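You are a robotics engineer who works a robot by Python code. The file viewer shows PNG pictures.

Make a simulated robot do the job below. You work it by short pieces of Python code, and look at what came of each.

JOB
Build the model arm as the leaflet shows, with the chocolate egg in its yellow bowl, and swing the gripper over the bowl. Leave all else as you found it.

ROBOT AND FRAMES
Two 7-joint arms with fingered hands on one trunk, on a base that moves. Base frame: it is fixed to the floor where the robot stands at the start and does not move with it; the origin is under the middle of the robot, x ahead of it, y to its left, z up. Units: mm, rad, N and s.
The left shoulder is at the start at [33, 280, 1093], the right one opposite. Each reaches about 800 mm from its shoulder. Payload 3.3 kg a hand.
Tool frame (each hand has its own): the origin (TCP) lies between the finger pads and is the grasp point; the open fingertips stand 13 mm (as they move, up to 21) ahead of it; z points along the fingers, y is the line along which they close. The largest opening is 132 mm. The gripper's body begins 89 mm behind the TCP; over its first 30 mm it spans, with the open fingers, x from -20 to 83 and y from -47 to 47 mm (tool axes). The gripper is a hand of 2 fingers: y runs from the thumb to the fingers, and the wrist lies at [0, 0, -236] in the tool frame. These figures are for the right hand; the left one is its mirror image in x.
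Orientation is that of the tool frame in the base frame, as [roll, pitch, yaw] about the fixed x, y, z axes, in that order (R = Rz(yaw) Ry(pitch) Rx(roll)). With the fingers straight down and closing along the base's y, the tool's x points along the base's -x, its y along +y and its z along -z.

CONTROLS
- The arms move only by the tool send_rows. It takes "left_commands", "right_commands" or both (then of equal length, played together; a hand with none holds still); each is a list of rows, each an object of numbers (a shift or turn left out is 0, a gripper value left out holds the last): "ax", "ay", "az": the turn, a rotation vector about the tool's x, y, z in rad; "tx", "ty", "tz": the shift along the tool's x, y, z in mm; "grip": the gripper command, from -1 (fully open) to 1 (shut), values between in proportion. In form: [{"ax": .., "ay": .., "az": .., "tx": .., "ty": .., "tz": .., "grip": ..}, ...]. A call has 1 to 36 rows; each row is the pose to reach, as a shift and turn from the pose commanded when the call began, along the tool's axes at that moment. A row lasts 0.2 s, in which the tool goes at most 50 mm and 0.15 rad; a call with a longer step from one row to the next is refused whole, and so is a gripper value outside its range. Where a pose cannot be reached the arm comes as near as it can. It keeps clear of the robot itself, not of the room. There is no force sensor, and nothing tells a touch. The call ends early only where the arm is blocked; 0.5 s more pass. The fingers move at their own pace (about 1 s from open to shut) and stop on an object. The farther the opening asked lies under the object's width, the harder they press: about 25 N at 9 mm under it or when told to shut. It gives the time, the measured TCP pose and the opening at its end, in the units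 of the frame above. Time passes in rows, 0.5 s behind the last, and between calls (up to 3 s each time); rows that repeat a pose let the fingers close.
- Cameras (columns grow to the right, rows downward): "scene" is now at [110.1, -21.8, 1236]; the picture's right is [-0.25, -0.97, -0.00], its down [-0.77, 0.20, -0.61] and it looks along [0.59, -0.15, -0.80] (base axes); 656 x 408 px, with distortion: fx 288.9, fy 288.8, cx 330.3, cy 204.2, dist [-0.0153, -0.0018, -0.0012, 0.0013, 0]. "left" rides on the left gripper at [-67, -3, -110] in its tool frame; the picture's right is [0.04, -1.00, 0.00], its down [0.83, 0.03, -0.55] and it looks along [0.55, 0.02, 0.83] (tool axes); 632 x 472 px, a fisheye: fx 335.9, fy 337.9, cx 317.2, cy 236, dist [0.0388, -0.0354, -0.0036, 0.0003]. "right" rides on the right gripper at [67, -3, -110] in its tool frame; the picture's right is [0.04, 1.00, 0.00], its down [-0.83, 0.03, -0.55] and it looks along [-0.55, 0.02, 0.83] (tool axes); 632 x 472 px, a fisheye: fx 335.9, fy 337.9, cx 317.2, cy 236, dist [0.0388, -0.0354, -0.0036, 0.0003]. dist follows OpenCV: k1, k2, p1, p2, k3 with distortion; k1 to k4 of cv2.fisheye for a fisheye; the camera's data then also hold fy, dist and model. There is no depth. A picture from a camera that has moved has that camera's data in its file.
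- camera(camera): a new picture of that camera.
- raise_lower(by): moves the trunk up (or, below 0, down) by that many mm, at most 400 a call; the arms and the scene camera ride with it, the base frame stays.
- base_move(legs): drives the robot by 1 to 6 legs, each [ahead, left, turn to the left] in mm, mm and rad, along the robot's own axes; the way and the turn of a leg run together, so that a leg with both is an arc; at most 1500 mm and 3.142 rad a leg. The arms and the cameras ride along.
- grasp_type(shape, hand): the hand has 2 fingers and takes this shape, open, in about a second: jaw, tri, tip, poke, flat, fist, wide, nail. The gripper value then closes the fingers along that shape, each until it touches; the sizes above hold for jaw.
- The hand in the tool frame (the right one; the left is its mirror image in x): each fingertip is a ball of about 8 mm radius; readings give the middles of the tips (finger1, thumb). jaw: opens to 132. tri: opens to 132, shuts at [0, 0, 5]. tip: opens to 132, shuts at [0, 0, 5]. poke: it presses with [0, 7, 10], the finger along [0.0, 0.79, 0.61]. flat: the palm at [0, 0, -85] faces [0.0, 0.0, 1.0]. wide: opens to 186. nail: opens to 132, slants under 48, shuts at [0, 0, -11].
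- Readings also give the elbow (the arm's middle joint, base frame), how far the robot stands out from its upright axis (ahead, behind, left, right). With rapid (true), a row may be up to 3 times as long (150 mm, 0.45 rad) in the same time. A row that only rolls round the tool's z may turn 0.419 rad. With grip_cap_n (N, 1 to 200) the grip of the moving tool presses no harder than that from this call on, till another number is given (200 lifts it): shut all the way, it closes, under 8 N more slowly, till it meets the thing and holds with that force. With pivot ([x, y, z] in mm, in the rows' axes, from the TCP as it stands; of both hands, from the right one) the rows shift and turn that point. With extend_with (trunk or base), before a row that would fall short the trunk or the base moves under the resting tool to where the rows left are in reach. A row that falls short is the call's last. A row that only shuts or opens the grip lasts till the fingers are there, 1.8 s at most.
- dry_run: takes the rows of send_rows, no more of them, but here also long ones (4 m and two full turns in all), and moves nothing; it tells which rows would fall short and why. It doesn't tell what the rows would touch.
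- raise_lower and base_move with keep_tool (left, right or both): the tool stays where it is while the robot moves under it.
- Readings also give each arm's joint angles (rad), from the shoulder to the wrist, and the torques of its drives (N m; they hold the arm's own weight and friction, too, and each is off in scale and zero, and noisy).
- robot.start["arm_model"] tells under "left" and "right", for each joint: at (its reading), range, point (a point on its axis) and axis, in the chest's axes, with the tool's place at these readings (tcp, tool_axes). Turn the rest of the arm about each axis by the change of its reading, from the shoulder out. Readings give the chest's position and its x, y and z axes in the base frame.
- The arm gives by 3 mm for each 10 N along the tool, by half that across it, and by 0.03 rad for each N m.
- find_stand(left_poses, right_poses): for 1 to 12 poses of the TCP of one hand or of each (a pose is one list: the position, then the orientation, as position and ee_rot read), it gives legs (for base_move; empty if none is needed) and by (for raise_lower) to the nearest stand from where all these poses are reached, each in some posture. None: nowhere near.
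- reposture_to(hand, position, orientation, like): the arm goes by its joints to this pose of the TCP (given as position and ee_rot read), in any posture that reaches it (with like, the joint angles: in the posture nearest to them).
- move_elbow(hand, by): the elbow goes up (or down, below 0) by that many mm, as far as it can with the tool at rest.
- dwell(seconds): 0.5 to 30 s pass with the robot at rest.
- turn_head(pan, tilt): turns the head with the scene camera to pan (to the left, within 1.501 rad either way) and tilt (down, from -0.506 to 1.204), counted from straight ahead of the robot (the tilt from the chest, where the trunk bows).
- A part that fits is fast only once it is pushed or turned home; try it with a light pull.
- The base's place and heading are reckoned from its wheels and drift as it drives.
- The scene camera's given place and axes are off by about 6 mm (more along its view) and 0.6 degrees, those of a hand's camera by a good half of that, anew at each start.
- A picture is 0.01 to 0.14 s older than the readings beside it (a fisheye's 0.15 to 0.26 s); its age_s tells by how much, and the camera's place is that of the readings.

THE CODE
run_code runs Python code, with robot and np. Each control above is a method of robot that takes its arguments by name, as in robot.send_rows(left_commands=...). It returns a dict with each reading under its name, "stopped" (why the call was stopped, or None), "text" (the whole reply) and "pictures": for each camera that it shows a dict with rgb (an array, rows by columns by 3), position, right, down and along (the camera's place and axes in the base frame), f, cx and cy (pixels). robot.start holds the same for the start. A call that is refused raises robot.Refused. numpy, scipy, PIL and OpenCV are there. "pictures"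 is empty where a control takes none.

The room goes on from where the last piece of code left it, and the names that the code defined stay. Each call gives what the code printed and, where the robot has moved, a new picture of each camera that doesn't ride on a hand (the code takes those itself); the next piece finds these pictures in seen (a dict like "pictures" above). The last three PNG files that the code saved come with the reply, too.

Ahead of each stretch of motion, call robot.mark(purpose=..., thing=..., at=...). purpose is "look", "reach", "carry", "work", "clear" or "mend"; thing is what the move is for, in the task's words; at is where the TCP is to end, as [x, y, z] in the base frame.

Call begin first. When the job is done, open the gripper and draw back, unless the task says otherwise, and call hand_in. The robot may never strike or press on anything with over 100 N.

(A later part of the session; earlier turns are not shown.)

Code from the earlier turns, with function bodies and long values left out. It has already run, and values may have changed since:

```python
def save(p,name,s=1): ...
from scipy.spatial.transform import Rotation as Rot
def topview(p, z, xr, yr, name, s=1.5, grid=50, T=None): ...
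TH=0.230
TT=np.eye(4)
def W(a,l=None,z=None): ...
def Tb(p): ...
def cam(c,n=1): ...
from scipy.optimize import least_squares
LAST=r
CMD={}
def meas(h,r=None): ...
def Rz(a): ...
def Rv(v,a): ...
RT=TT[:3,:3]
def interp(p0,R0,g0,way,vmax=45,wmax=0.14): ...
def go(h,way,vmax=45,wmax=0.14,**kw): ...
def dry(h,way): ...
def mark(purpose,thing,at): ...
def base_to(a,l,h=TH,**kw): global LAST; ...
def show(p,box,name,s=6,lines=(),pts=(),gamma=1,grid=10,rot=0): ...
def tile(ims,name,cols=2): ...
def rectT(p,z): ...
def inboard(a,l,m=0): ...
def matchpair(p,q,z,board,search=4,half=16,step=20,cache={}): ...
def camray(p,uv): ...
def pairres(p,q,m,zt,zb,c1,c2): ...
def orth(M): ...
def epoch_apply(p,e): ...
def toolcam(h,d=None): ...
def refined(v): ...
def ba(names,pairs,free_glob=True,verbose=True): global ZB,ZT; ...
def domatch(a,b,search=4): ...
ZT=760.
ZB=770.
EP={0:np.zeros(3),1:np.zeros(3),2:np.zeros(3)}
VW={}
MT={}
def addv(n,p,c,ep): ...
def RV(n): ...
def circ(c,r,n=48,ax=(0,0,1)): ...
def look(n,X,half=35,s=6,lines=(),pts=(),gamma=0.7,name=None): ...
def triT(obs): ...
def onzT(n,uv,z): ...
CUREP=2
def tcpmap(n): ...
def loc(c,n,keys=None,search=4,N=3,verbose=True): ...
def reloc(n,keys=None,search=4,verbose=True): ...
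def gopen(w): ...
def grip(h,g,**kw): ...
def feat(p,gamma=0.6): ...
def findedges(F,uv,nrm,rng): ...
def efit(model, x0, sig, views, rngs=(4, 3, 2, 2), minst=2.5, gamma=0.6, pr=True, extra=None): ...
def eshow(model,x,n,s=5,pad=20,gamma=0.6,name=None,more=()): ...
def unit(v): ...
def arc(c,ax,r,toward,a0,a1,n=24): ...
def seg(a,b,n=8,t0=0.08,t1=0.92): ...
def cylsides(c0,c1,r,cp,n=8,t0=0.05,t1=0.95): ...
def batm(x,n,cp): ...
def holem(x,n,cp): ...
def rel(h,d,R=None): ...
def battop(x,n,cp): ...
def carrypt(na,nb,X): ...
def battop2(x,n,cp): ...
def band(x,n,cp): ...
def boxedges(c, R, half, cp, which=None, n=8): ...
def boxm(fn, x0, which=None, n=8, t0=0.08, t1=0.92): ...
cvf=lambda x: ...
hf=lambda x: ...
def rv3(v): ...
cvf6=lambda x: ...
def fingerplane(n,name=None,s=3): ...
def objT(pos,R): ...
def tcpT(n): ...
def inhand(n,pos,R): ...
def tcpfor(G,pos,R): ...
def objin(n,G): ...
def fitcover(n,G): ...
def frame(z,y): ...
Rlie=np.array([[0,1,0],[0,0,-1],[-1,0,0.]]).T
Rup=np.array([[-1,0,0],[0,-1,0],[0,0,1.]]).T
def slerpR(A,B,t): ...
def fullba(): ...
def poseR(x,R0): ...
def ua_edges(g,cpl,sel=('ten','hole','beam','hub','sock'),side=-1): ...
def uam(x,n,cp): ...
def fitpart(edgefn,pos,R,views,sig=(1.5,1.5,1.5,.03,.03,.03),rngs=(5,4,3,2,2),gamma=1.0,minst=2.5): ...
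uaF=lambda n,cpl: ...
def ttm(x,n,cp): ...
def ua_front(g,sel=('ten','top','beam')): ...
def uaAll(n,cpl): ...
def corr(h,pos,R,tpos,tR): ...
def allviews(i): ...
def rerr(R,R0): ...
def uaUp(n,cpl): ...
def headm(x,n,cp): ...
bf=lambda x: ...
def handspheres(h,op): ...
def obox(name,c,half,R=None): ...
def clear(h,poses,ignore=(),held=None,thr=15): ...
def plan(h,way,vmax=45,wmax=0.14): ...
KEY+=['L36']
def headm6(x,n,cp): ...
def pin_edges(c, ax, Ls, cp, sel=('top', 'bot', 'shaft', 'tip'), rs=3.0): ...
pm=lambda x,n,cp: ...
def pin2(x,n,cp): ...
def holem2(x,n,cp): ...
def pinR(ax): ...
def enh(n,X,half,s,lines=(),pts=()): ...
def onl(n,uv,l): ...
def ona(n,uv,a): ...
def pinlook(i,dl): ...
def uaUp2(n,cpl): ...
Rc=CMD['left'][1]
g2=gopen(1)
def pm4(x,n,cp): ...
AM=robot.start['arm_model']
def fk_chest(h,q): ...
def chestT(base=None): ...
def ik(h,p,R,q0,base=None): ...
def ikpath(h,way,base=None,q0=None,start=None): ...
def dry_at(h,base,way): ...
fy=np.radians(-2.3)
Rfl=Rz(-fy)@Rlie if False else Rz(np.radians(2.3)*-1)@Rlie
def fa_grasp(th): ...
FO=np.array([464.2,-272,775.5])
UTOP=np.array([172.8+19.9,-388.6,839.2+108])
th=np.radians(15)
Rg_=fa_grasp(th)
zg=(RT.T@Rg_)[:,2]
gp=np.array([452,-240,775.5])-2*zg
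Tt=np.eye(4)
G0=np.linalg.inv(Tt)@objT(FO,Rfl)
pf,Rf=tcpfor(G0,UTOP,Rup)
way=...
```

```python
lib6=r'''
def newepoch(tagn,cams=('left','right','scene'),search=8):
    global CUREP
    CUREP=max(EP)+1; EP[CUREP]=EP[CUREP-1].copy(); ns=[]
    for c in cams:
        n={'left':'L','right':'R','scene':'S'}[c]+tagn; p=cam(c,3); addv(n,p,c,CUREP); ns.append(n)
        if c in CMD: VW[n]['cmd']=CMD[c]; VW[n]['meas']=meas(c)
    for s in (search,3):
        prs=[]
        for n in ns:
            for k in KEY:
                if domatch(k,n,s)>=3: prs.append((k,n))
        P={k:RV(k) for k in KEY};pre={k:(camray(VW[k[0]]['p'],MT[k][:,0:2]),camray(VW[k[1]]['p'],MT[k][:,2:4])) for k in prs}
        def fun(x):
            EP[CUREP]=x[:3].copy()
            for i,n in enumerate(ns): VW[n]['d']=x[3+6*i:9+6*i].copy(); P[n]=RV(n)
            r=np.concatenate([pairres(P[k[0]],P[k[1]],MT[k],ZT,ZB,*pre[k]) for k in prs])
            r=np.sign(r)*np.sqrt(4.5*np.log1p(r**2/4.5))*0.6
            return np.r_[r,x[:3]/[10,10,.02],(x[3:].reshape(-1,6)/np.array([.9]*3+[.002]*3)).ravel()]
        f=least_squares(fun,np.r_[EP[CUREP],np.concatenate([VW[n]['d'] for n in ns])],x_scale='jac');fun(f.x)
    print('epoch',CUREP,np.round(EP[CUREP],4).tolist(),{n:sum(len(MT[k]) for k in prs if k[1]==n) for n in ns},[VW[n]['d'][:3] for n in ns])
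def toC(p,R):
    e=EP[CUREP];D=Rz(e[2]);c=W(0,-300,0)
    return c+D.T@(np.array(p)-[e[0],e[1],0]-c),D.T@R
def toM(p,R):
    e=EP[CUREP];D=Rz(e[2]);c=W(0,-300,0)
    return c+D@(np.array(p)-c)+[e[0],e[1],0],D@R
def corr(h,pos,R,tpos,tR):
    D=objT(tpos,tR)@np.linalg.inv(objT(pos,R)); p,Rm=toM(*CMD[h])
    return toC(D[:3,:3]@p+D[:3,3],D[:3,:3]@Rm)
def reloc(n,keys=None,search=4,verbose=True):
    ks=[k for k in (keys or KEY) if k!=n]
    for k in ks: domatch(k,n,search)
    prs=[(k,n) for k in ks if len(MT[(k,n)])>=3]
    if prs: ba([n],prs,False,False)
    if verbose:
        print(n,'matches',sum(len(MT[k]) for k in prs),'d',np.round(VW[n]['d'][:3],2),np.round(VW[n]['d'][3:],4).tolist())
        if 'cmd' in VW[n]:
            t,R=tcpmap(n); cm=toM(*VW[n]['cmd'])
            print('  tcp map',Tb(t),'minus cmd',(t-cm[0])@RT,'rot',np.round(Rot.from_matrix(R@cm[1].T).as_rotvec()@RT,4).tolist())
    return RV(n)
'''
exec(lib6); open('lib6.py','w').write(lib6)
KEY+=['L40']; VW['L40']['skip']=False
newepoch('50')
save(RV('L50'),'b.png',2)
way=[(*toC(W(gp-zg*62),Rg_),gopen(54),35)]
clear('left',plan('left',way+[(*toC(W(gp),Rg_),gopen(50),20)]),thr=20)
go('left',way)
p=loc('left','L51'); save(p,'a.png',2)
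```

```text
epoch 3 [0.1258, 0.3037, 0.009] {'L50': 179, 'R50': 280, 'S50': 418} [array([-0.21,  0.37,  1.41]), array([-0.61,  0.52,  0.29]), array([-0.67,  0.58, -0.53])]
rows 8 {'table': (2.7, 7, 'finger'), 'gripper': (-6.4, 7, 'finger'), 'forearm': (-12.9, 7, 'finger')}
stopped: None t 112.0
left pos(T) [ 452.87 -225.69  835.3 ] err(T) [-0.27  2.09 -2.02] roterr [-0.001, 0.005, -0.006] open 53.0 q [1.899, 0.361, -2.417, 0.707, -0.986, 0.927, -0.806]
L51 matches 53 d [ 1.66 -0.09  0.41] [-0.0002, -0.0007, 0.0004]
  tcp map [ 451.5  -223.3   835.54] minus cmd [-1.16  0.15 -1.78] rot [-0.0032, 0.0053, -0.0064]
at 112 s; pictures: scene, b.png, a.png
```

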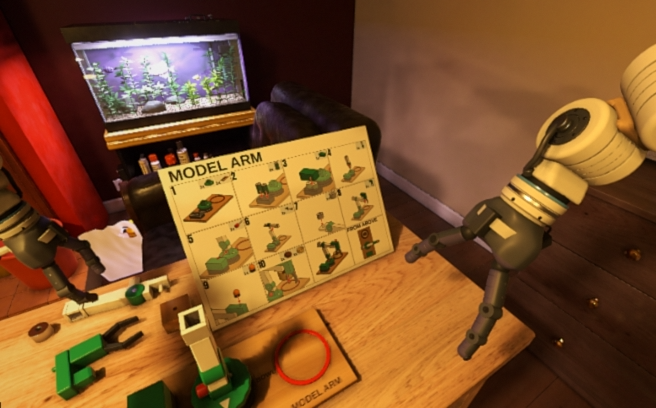

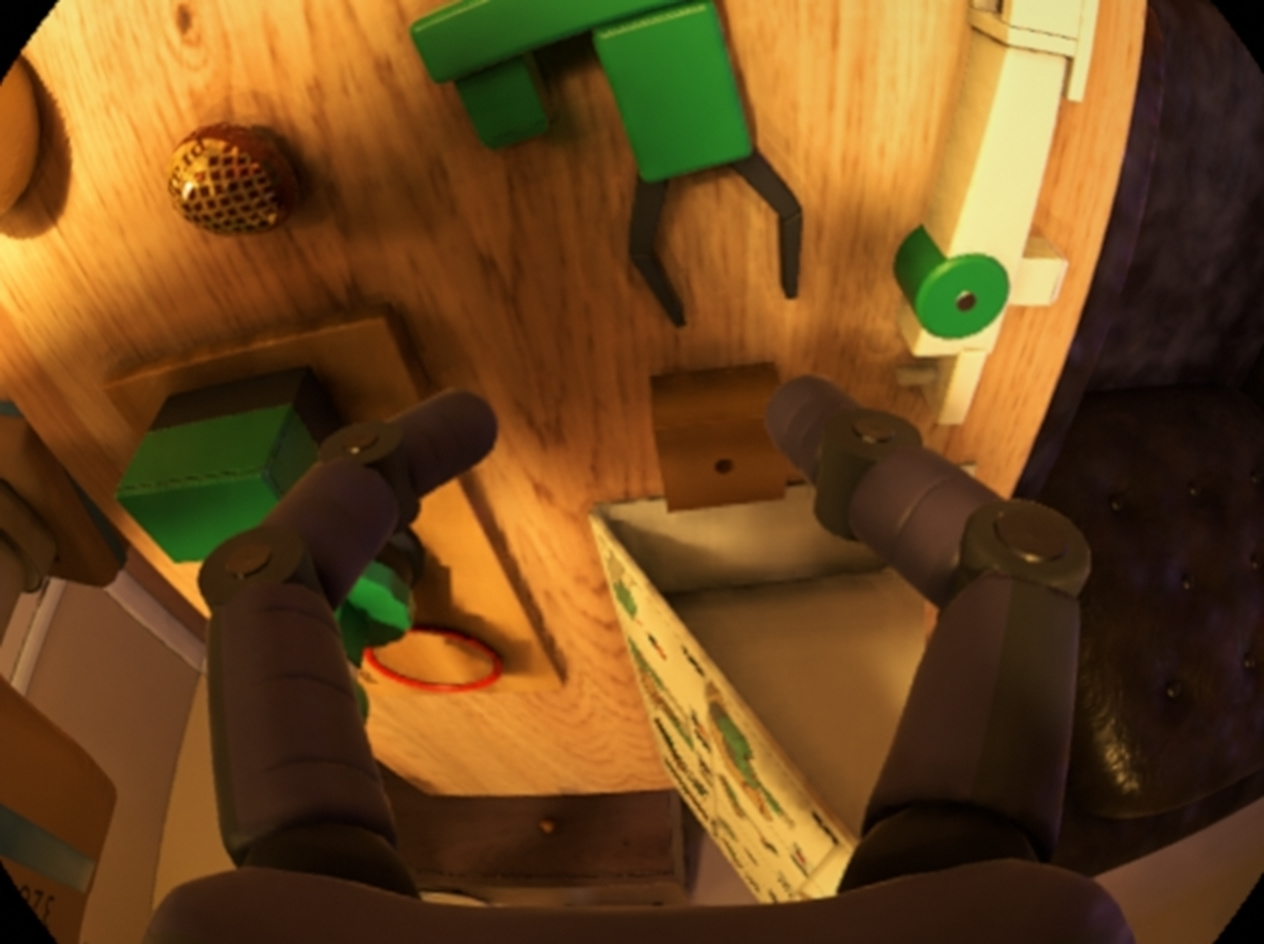

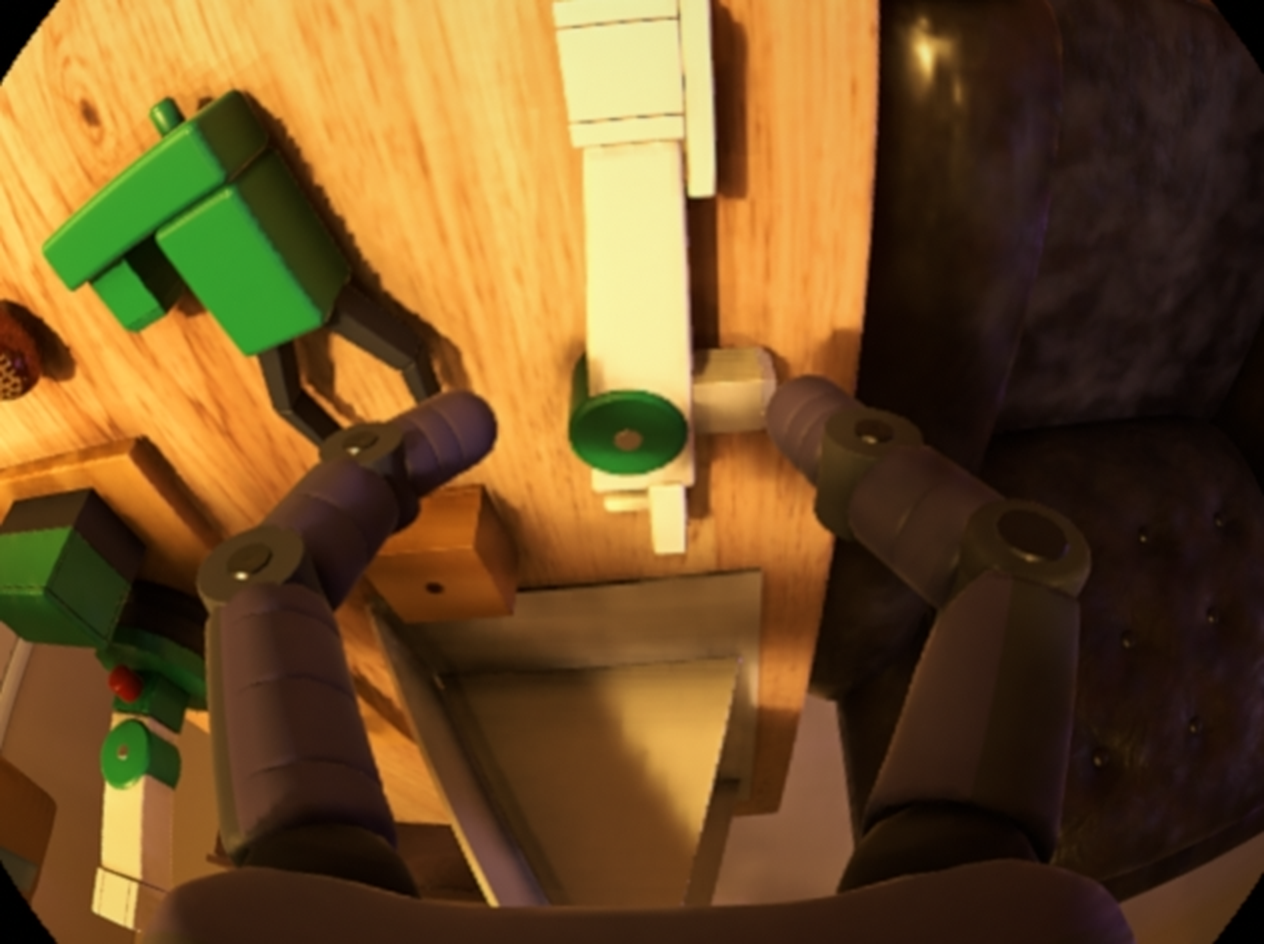

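```python
KEY+=['L50','L51']
tile([topview(RV(n),z,(280,500),(-340,-130),None,3.6,10,TT) for n,z in [('L50',780),('L51',780),('L50',788),('L51',788)]],'a.png',2)
```

```text
at 112 s; pictures: a.png
```

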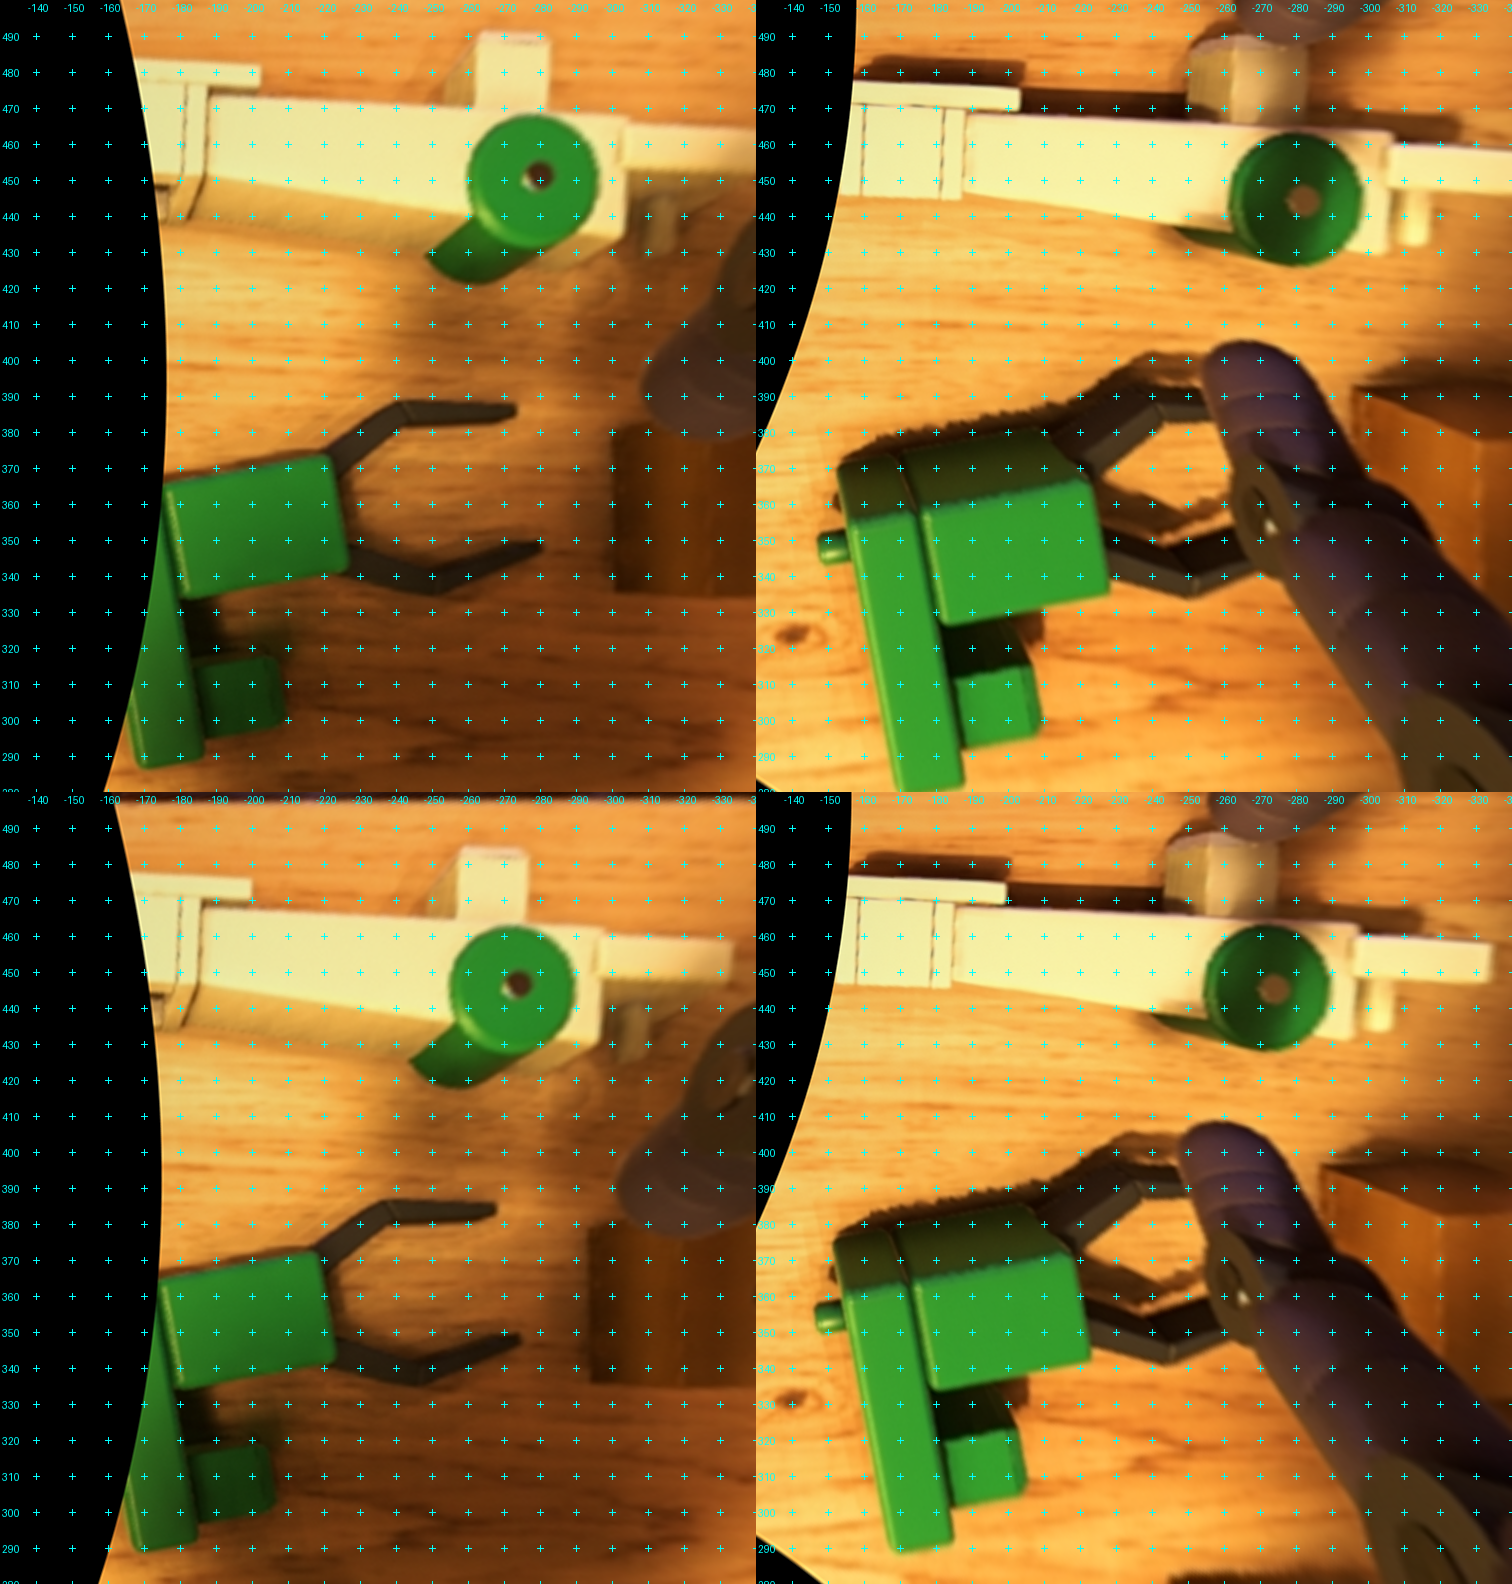

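```python
FAN='wt tt lt tb xf xr hf hr zh rh th xs0 xs1 zs zp xp0 ts xt zt0 zt1 ttab xpeg zpeg rpeg'.split()
def fa_edges(g,sel,side=-1):
    wt,tt,lt,tb,xf,xr,hf,hr,zh,rh,th,xs0,xs1,zs,zp,xp0,ts,xt,zt0,zt1,ttab,xpeg,zpeg,rpeg=g;o=[]
    top=lambda x:hf+(hr-hf)*(xf-x)/(xf+xr)
    if 'ten' in sel:
        y=side*tt/2;o+=[seg([k*wt/2,y,-6],[k*wt/2,y,-lt+2],6) for k in(1,-1)]
    if 'tenend' in sel: o+=[seg([-wt/2+2,side*(tt/2-1),-lt],[wt/2-2,side*(tt/2-1),-lt],6)]
    y=side*tb/2
    if 'beam' in sel: o+=[seg([14,y,0],[68,y,0],14),seg([18,y,top(18)],[xf-2,y,top(xf-2)],14)]
    if 'beamf' in sel: o+=[seg([45,y,0],[68,y,0],8),seg([45,y,top(45)],[xf-2,y,top(xf-2)],10)]
    if 'rear' in sel: o+=[seg([-xr,y,zt1+2],[-xr,y,hr],6),seg([-12,y,0],[-xr,y,0],4)]
    if 'hub' in sel: o+=[arc([0,side*(th/2-.5),zh],[0,1,0],rh,[0,0,1],0,345,30)]
    if 'rivet' in sel: o+=[arc([0,side*(th/2+.5),zh],[0,1,0],3.5,[0,0,1],0,330,12)]
    y=side*ts/2
    if 'sock' in sel: o+=[seg([xs0,y,zs],[xs1,y,zs],8),seg([xp0,y,zp],[xs1,y,zp],10),seg([xp0,y,zp],[xp0,y,zp+5],3,.2,.8)]
    if 'sockend' in sel: o+=[seg([xs1,y,zp],[xs1,y,zs],8)]
    if 'seam' in sel: o+=[seg([xs0+5.5,y,0],[xs0+5.5,y,zs],6),seg([xs1-5.5,y,0],[xs1-5.5,y,zs],6)]
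    if 'sockbot' in sel: o+=[seg([xs0,-y,zs],[xs1,-y,zs],8),seg([xs1,y,zs],[xs1,-y,zs],6)]
    y=side*ttab/2
    if 'tab' in sel: o+=[seg([-xr-2,y,zt0],[-xt,y,zt0],8),seg([-xr-2,y,zt1],[-xt,y,zt1],8),seg([-xt,y,zt0],[-xt,y,zt1],4,.15,.85)]
    return o
def peg_edges(g,cpl):
    xpeg,zpeg,rpeg=g[-3:];zt1=g[19]
    return cylsides(np.array([-xpeg,0,zt1+3]),np.array([-xpeg,0,zpeg-1]),rpeg,cpl,5,.1,.9)
FSEL={'L51':('ten','beam','rear','hub','sock','tab'),'L50':('ten','tenend','beam','rear','hub','tab'),'L36':('ten','tenend','beam','rear','hub','sock','sockend','sockbot','tab'),'L28':('ten','tenend','beam','sock','sockend','sockbot'),'L29':('sock','sockend','sockbot'),'RB':('ten','beam','hub','sock','sockend')}
def fam(x,n,cp):
    R=poseR(x,Rfl);o=fa_edges(x[6:],FSEL[n])
    if n in('L36','RB','L50'): o+=peg_edges(x[6:],(cp-x[:3])@R)
    return [x[:3]+e@R.T for e in o]
g0=[19.7,15.8,23, 25,87,25,21.5,31.5, 18.3,17.2,27.8, 87.5,119.3,21.5,-9.5,72,27.8, 61,2.5,14,26, 43,30,3.5]
sg=[2,2,.7,.01,.01,.03]+[.3,.3,1.5, 2,.1,2,2,2, 2,1,1, 2,2,2,2,2,.3, 2,2,2,2, 3,.1,1]
xfa=efit(fam,[464,-272.3,775.4,0,0,0]+g0,sg,list(FSEL),rngs=(4,3,2,2),gamma=1.0)
print({k:float(v) for k,v in zip(FAN,np.round(xfa[6:],2))})
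tile([eshow(fam,xfa,n,None,10,gamma=1.2) for n in ['L51','L50','L36','L28']],'a.png')
```

```text
fit [464.78, -273.33, 775.49, -0.005, -0.009, -0.006, 19.723, 15.97, 24.042, 22.388, 87.0, 25.587, 21.279, 33.331, 19.351, 17.688, 25.468, 87.515, 120.073, 23.162, -6.627, 74.455, 27.758, 59.449, 3.508, 15.175, 26.173, 43.862, 30.0, 3.84] +- [0.131, 0.118, 0.187, 0.002, 0.004, 0.003, 0.292, 0.292, 0.373, 0.367, 0.1, 0.217, 0.246, 0.409, 0.171, 0.071, 0.445, 1.999, 0.159, 0.23, 0.217, 0.21, 0.191, 0.345, 0.289, 0.29, 0.645, 0.209, 0.1, 0.153] rms 0.45 used 571/637
{'wt': 19.72, 'tt': 15.97, 'lt': 24.04, 'tb': 22.39, 'xf': 87.0, 'xr': 25.59, 'hf': 21.28, 'hr': 33.33, 'zh': 19.35, 'rh': 17.69, 'th': 25.47, 'xs0': 87.51, 'xs1': 120.07, 'zs': 23.16, 'zp': -6.63, 'xp0': 74.46, 'ts': 27.76, 'xt': 59.45, 'zt0': 3.51, 'zt1': 15.18, 'ttab': 26.17, 'xpeg': 43.86, 'zpeg': 30.0, 'rpeg': 3.84}
at 112 s; pictures: a.png
```

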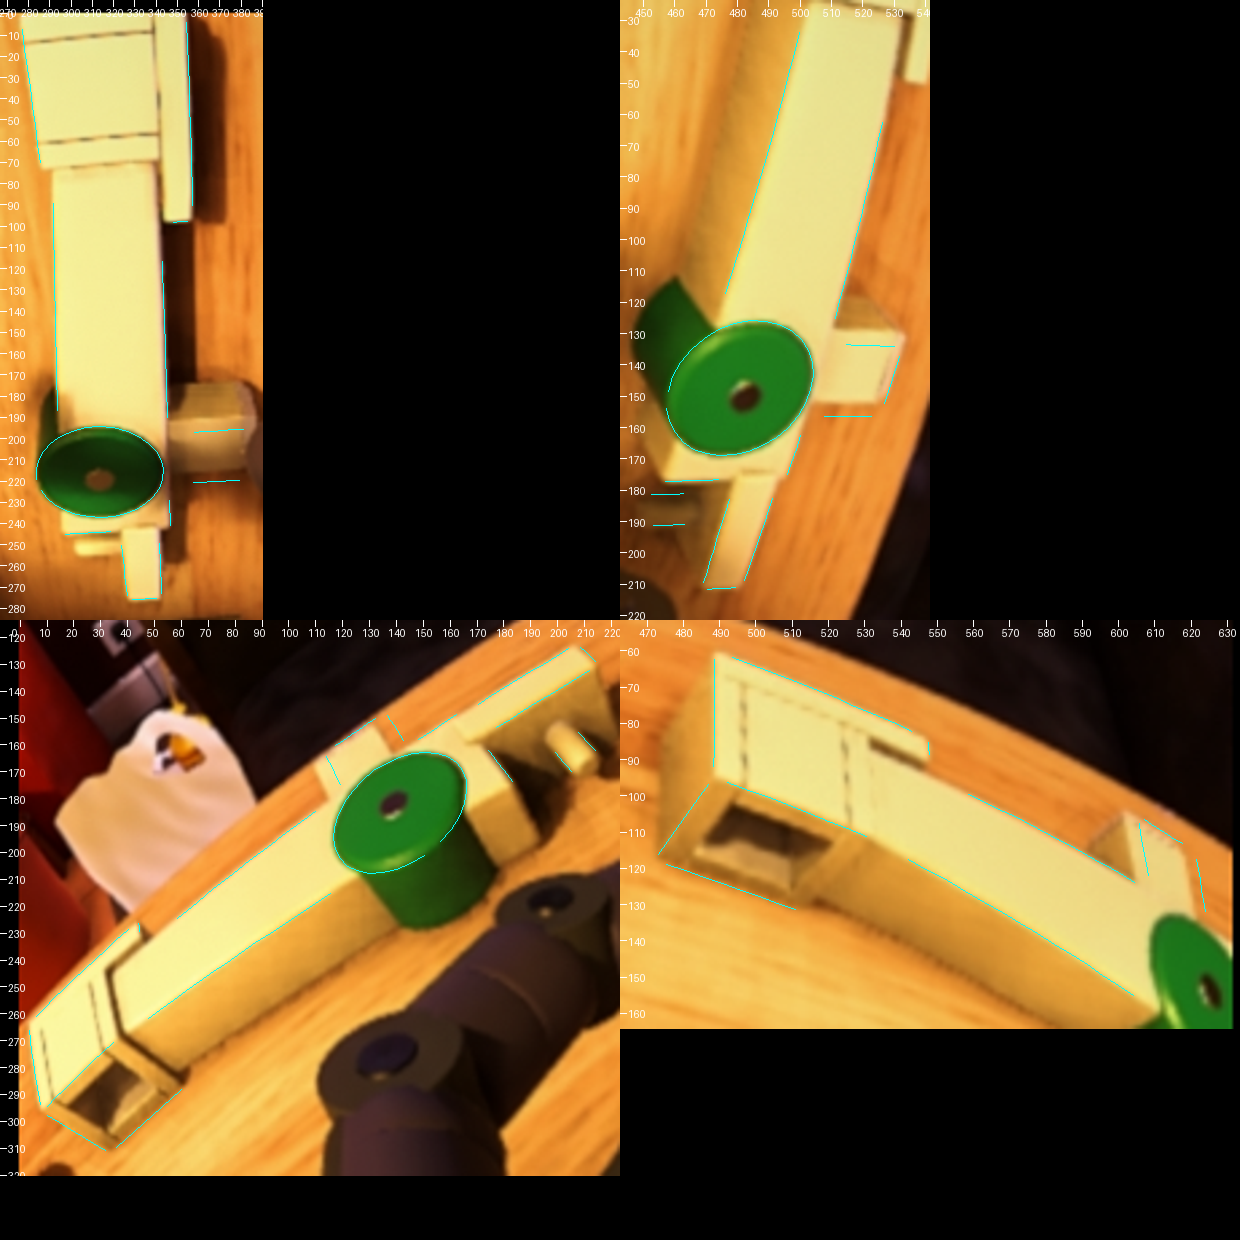

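```python
FAN=FAN[:24]+['xh']
_fa0=fa_edges
def fa_edges(g,sel,side=-1):
    o=_fa0(g[:24],[s for s in sel if s not in('hub','rivet')],side)
    return o+[e+[g[24],0,0] for e in _fa0(g[:24],[s for s in sel if s in('hub','rivet')],side)]
_pg0=peg_edges
def peg_edges(g,cpl): return _pg0(g[:24],cpl)
x0=np.r_[xfa,-3.5];x0[1]+=3.5
for k,s in [('xf',-1),('xr',1),('xs0',-1),('xs1',-1),('xp0',-1),('xt',1),('xpeg',1)]: x0[6+FAN.index(k)]+=s*3.5
x0[3:5]=0
xfa=efit(fam,x0,sg+[2],list(FSEL),rngs=(3,2,2,2),gamma=1.0)
print({k:float(v) for k,v in zip(FAN,np.round(xfa[6:],2))})
tile([eshow(fam,xfa,n,None,10,gamma=1.2) for n in ['L51','L50','L36','L28']],'a.png')
```

```text
fit [465.005, -269.154, 775.32, -0.004, -0.005, -0.006, 19.796, 15.734, 24.357, 22.391, 83.5, 29.769, 21.26, 33.534, 19.387, 17.723, 25.351, 84.02, 115.908, 23.248, -6.586, 70.265, 27.711, 63.5, 3.626, 15.309, 26.576, 48.053, 30.0, 3.874, -4.253] +- [0.127, 0.137, 0.15, 0.002, 0.004, 0.003, 0.187, 0.267, 0.32, 0.343, 0.1, 0.247, 0.24, 0.437, 0.174, 0.07, 0.413, 1.999, 0.193, 0.222, 0.208, 0.216, 0.19, 0.341, 0.293, 0.296, 0.593, 0.23, 0.1, 0.153, 0.195] rms 0.40 used 613/637
{'wt': 19.8, 'tt': 15.73, 'lt': 24.36, 'tb': 22.39, 'xf': 83.5, 'xr': 29.77, 'hf': 21.26, 'hr': 33.53, 'zh': 19.39, 'rh': 17.72, 'th': 25.35, 'xs0': 84.02, 'xs1': 115.91, 'zs': 23.25, 'zp': -6.59, 'xp0': 70.27, 'ts': 27.71, 'xt': 63.5, 'zt0': 3.63, 'zt1': 15.31, 'ttab': 26.58, 'xpeg': 48.05, 'zpeg': 30.0, 'rpeg': 3.87, 'xh': -4.25}
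at 112 s; pictures: a.png
```

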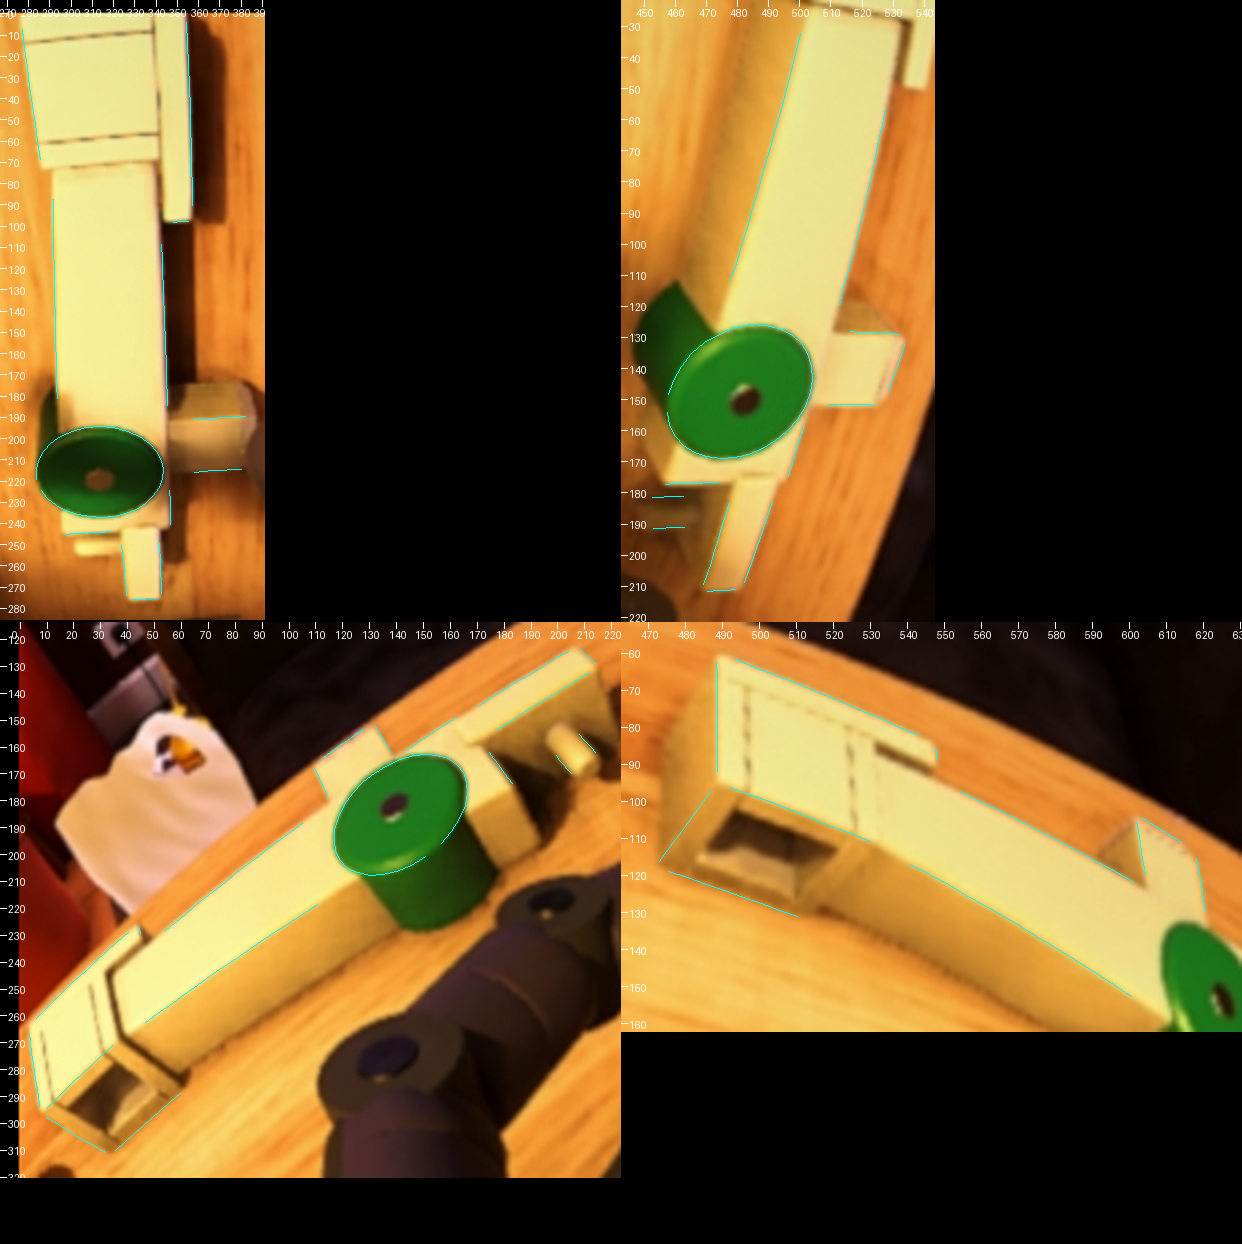

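```python
GFA=xfa[6:].copy(); FO=xfa[:3].copy(); Rfl2=poseR(xfa,Rfl)
cg=FO+Rfl2@[30,0,13.5]
z_=Rfl2@np.array([-np.sin(th),np.cos(th),0]);y_=Rfl2@Rv([0,1,0],0.052)@[0,0,1]
Rg_=frame(z_,y_);zg=(RT.T@Rg_)[:,2];yg=(RT.T@Rg_)[:,1]
gp=cg-2.0*zg-1.0*yg; print(cg,gp)
offs=np.array([-1.1,0.2,-1.5]);Roff=rv3(RT@[-0.003,0.004,-0.005])
way=[(*toC(W(gp-offs-zg*18),Roff.T@Rg_),gopen(47),20),(*toC(W(gp-offs),Roff.T@Rg_),gopen(46),9)]
go('left',way)
p=loc('left','L52'); t,R=tcpmap('L52'); print('grip point in tool',(W(cg)-t)@R)
save(p,'a.png',2)
```

```text
[ 452.9  -238.56  775.15] [ 453.91 -238.14  777.1 ]
stopped: None t 114.2
left pos(T) [ 455.22 -241.54  778.6 ] err(T) [-0.13  1.15 -0.  ] roterr [0.0, -0.0, -0.003] open 45.0 q [1.761, 0.34, -2.358, 0.665, -0.899, 0.827, -0.764]
L52 matches 25 d [ 1.3  -0.8   2.26] [0.0002, 0.0, 0.0011]
  tcp map [ 454.3  -238.88  777.36] minus cmd [-0.71 -0.54 -1.24] rot [0.0012, -0.0019, -0.0048]
grip point in tool [-0.73  1.48  2.05]
at 114 s; pictures: scene, a.png
```

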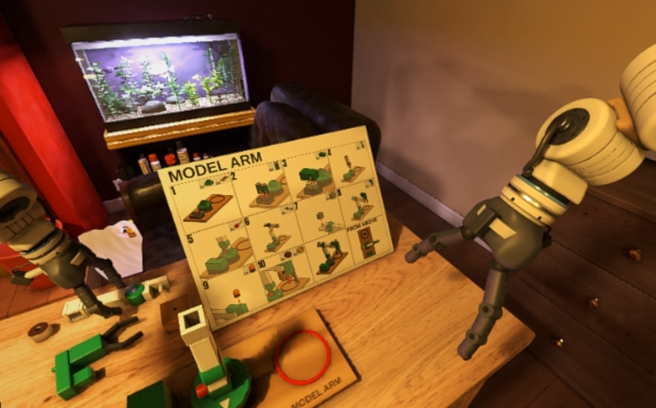

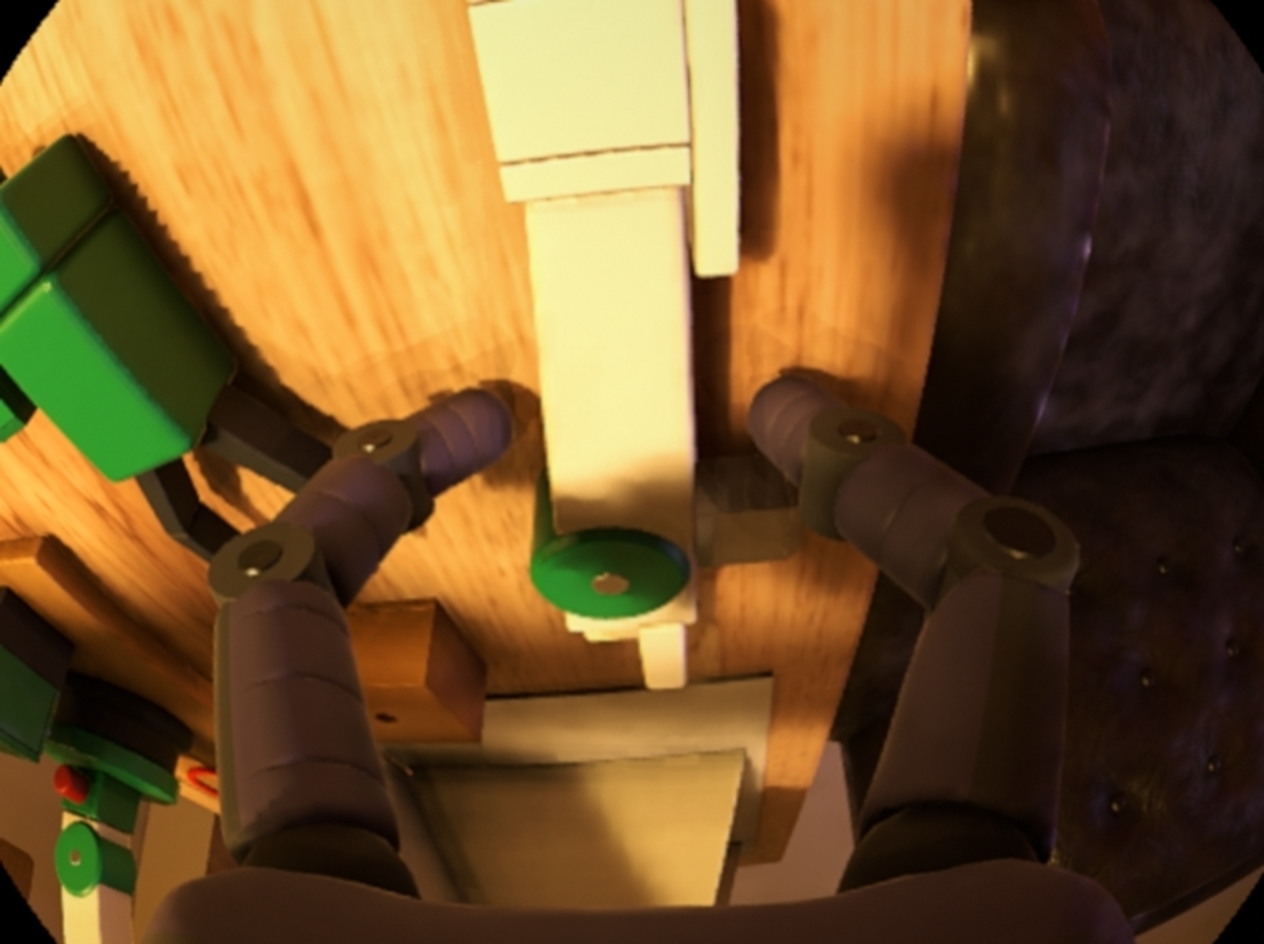

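```python
grip('left',1.0)
p=loc('left','L53')
faL=lambda n,cpl:fa_edges(GFA,('beam','rear','hub','sock','tab'))
pfa,Rfa,(m,x)=fitpart(faL,FO,Rfl2,['L53'],sig=(1.5,1.5,.7,.02,.02,.03),rngs=(6,4,3,2,2))
G=inhand('L53',pfa,Rfa)
eshow(m,x,'L53',3,20,gamma=1.1,name='a.png')
# upper arm's top socket, from the still pictures
def topsock(x,n,cp):
    R=rv3([0,0,x[3]]);c=x[:3];o=[];P=lambda a,b,z=0:c+R@[a,b,z]
    if n[0]=='S':
        for w,t in((31.7,27.8),(20.6,16.3)):
            o+=[seg(P(-w/2,k*t/2),P(w/2,k*t/2),8) for k in(1,-1)]+[seg(P(k*w/2,-t/2),P(k*w/2,t/2),8) for k in(1,-1)]
    else:
        s=-1 if n[0]=='R' else 1
        o+=[seg(P(k*15.85,s*13.9,-2),P(k*15.85,s*13.9,-22),8) for k in(1,-1)]+[seg(P(-15.85,s*13.9),P(15.85,s*13.9),8)]
    return o
xts=efit(topsock,[*UTOP,0],[2,2,2,.03],['S7','R5','S50','R50'],rngs=(3,2,2),gamma=.7)
tile([eshow(topsock,xts,n,None,10) for n in ['S7','R5','S50','R50']],'b.png')
```

```text
stopped: None t 115.9
left pos(T) [ 455.   -241.59  778.1 ] err(T) [-0.35  1.09 -0.5 ] roterr [0.002, -0.0, -0.001] open 21.9 q [1.761, 0.339, -2.358, 0.665, -0.899, 0.829, -0.764]
L53 matches 53 d [0.91 0.5  1.26] [0.0022, 0.0019, 0.0019]
  tcp map [ 453.87 -238.81  778.26] minus cmd [-1.14 -0.48 -0.34] rot [0.0035, -0.0033, -0.0046]
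fit [464.056, -268.834, 776.492, 0.006, -0.004, 0.006] +- [0.117, 0.219, 0.238, 0.002, 0.008, 0.001] rms 0.54 used 105/109
fit [192.795, -388.842, 947.548, -0.008] +- [0.211, 0.127, 0.264, 0.011] rms 0.52 used 175/176
at 116 s; pictures: scene, a.png, b.png
```

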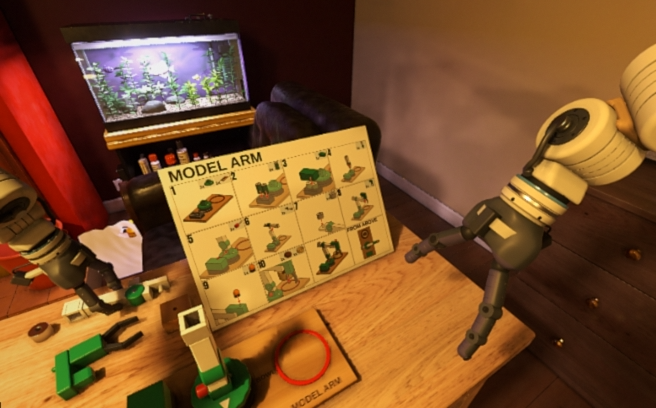

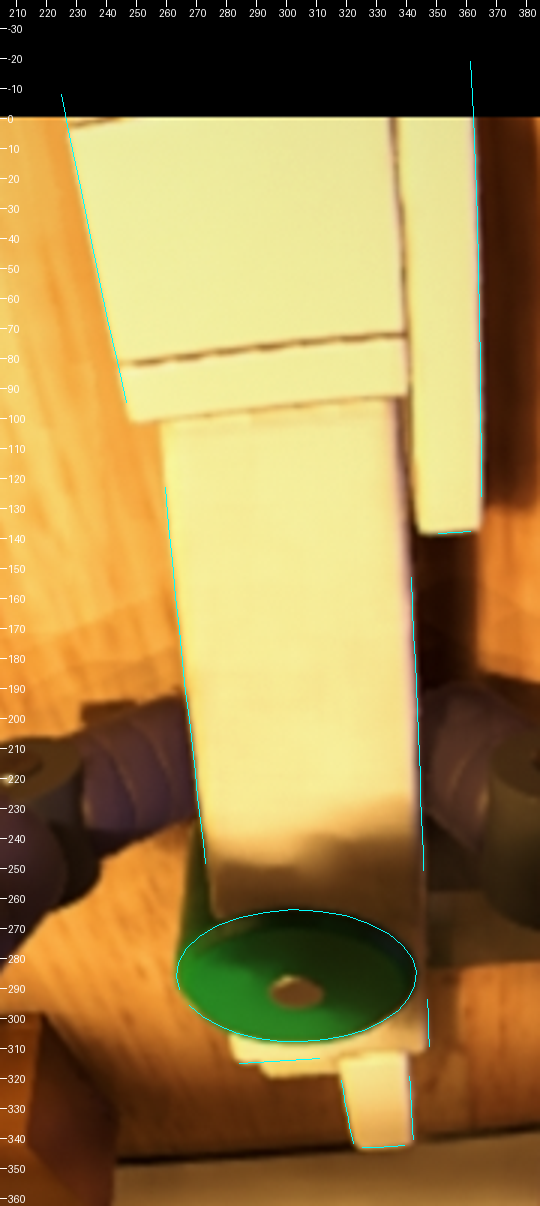

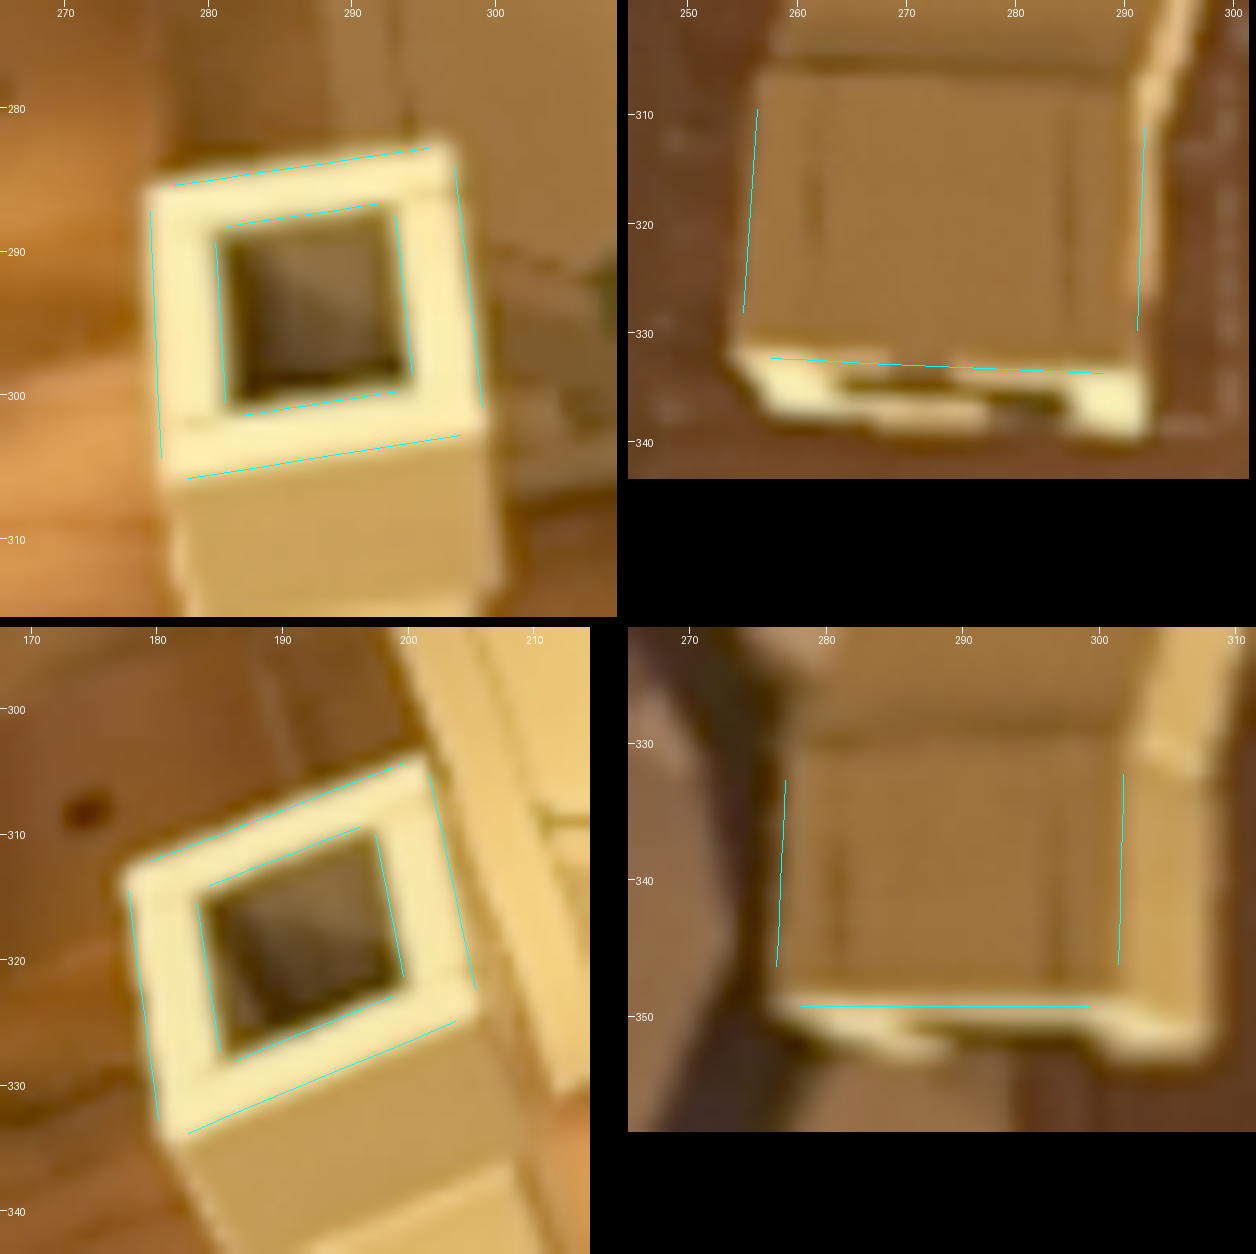

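```python
UTOP=xts[:3].copy()
pf,Rf=tcpfor(G,UTOP,Rup)
gy=np.radians(11); Rgl=Rz(gy)@np.array([[1,0,0],[0,0,-1],[0,1,0.]]).T
thg=np.radians(28); Rgg=frame(Rgl@[0,np.cos(thg),-np.sin(thg)],Rgl@[-1,0,0]); ggp=np.array([328,-166,777])
Rgf=frame(Rup@[0,np.cos(thg),-np.sin(thg)],Rup@[-1,0,0])
Rw=frame([.64,0,-.77],[0,1,0])
for base in [(-250,-371,0),(-245,-371,np.radians(-6))]:
    print(base)
    q=ikpath('left',[(W(330,-230,890),Rg_),(W(220,-300,1000),slerpR(Rg_,Rf,.6)),(pf+[0,0,35],Rf),(pf,Rf),(pf+RT@[-15,70,0],Rf),(W(380,-110,860),Rw),(W(440,-110,776),Rw),(W(241,-389,990),Rz(-.5)@Rw),(W(300,-160,900),Rgg),(W(ggp),Rgg),(W(250,-200,950),slerpR(Rgg,Rgf,.3)),(W(69,-389,1020),Rgf),(W(69,-389,983),Rgf)],base,[2.1,.3,-2.1,1.2,-1,.7,-.5],(W(330,-230,890),Rg_))
```

```text
(-250, -371, 0)
[ 330. -230.  890.] q [ 1.93 -0.09 -2.56  0.52 -0.79  1.18 -0.61] err 14.4/14.4 elbow [  65. -132. 1156.]
[ 220. -300. 1000.] q [ 1.64  0.55 -1.28  1.21 -1.11  0.8   0.26] err 0.0/8.6 elbow [  44.   38. 1103.]
[ 163. -387.  994.] q [ 0.83  0.61 -0.83  2.03 -0.49  0.02  1.04] err 0.0/0.0 elbow [-31.  59. 927.]
[ 163. -387.  959.] q [ 0.76  0.61 -0.86  1.97 -0.45  0.07  0.94] err 0.0/0.0 elbow [-44.  58. 913.]
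[ 148. -317.  959.] q [ 0.66  0.84 -0.77  2.07 -0.42  0.23  0.98] err 0.0/0.0 elbow [-84. 113. 934.]
[ 380. -110.  860.] q [ 0.93  0.1   0.02  1.34 -1.08 -1.46  2.61] err 0.0/0.0 elbow [ 21. -61. 929.]
[ 440. -110.  776.] q [ 1.03  0.2  -0.42  0.86 -0.53 -0.97  2.38] err 0.0/0.0 elbow [ 34. -46. 953.]
[ 241. -389.  990.] q [ 0.94 -0.39 -0.49  1.74  0.13 -1.99  1.62] err 0.0/0.0 elbow [   2. -215.  946.]
[ 300. -160.  900.] q [ 1.71 -0.06  0.45  0.04  1.46 -1.6   1.94] err 3.4/44.2 elbow [  70.  -95. 1141.]
[ 328. -166.  777.] q [ 1.4  -0.09  0.61  0.24  0.93 -1.41  2.31] err 0.0/0.0 elbow [  71. -100. 1050.]
[ 250. -200.  950.] q [ 1.7  -0.11  0.19  0.04  1.27 -2.    2.99] err 41.5/41.5 elbow [  69. -116. 1141.]
[  69. -389. 1020.] q [ 2.61 -0.07  2.56  2.5   1.46  0.37  2.99] err 130.3/423.1 elbow [ -36.  -96. 1323.]
[  69. -389.  983.] q [ 2.56 -0.11  2.56  2.5   1.46  0.33  2.99] err 126.5/126.5 elbow [ -24. -107. 1312.]
(-245, -371, np.float64(-0.10471975511965978))
[ 330. -230.  890.] q [ 2.02  0.1  -2.5   0.78 -0.82  1.06 -0.59] err 0.0/0.0 elbow [  94. -113. 1184.]
[ 220. -300. 1000.] q [ 1.64  0.81 -1.34  1.51 -0.9   0.77  0.48] err 0.0/0.0 elbow [  55.   71. 1101.]
[ 163. -387.  994.] q [ 0.94  0.87 -1.1   2.18 -0.17 -0.03  1.12] err 0.0/0.0 elbow [  3.  91. 971.]
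[ 163. -387.  959.] q [ 0.86  0.85 -1.14  2.12 -0.12  0.02  1.01] err 0.0/0.0 elbow [ -6.  89. 956.]
[ 148. -317.  959.] q [ 0.78  1.12 -1.1   2.21 -0.04  0.19  1.04] err 0.0/0.0 elbow [-51. 142. 989.]
[ 380. -110.  860.] q [ 0.86  0.02  0.37  1.51 -1.31 -1.66  2.59] err 0.0/0.1 elbow [  42. -105.  910.]
[ 440. -110.  776.] q [ 0.87  0.32 -0.25  1.14 -0.63 -1.11  2.45] err 0.0/0.0 elbow [ 43. -36. 920.]
[ 241. -389.  990.] q [ 0.87 -0.32 -0.43  1.88 -0.   -2.    1.73] err 19.7/19.7 elbow [  18. -221.  924.]
[ 300. -160.  900.] q [ 1.68  0.06  0.21  0.04  1.46 -1.85  1.92] err 29.6/74.6 elbow [ 105. -103. 1134.]
[ 328. -166.  777.] q [ 1.54  0.09  1.34  0.14  1.46 -0.74  1.68] err 0.3/22.1 elbow [ 106.  -72. 1073.]
[ 250. -200.  950.] q [ 1.68 -0.    0.19  0.04  1.25 -2.    2.99] err 67.8/67.8 elbow [ 104. -121. 1135.]
[  69. -389. 1020.] q [ 2.59 -0.03  2.56  2.5   1.46  0.33  2.99] err 99.2/424.2 elbow [   4. -109. 1318.]
[  69. -389.  983.] q [ 2.53 -0.07  2.56  2.5   1.46  0.29  2.99] err 93.4/93.4 elbow [  15. -121. 1307.]
at 116 s; pictures: none, as the robot has not moved
```

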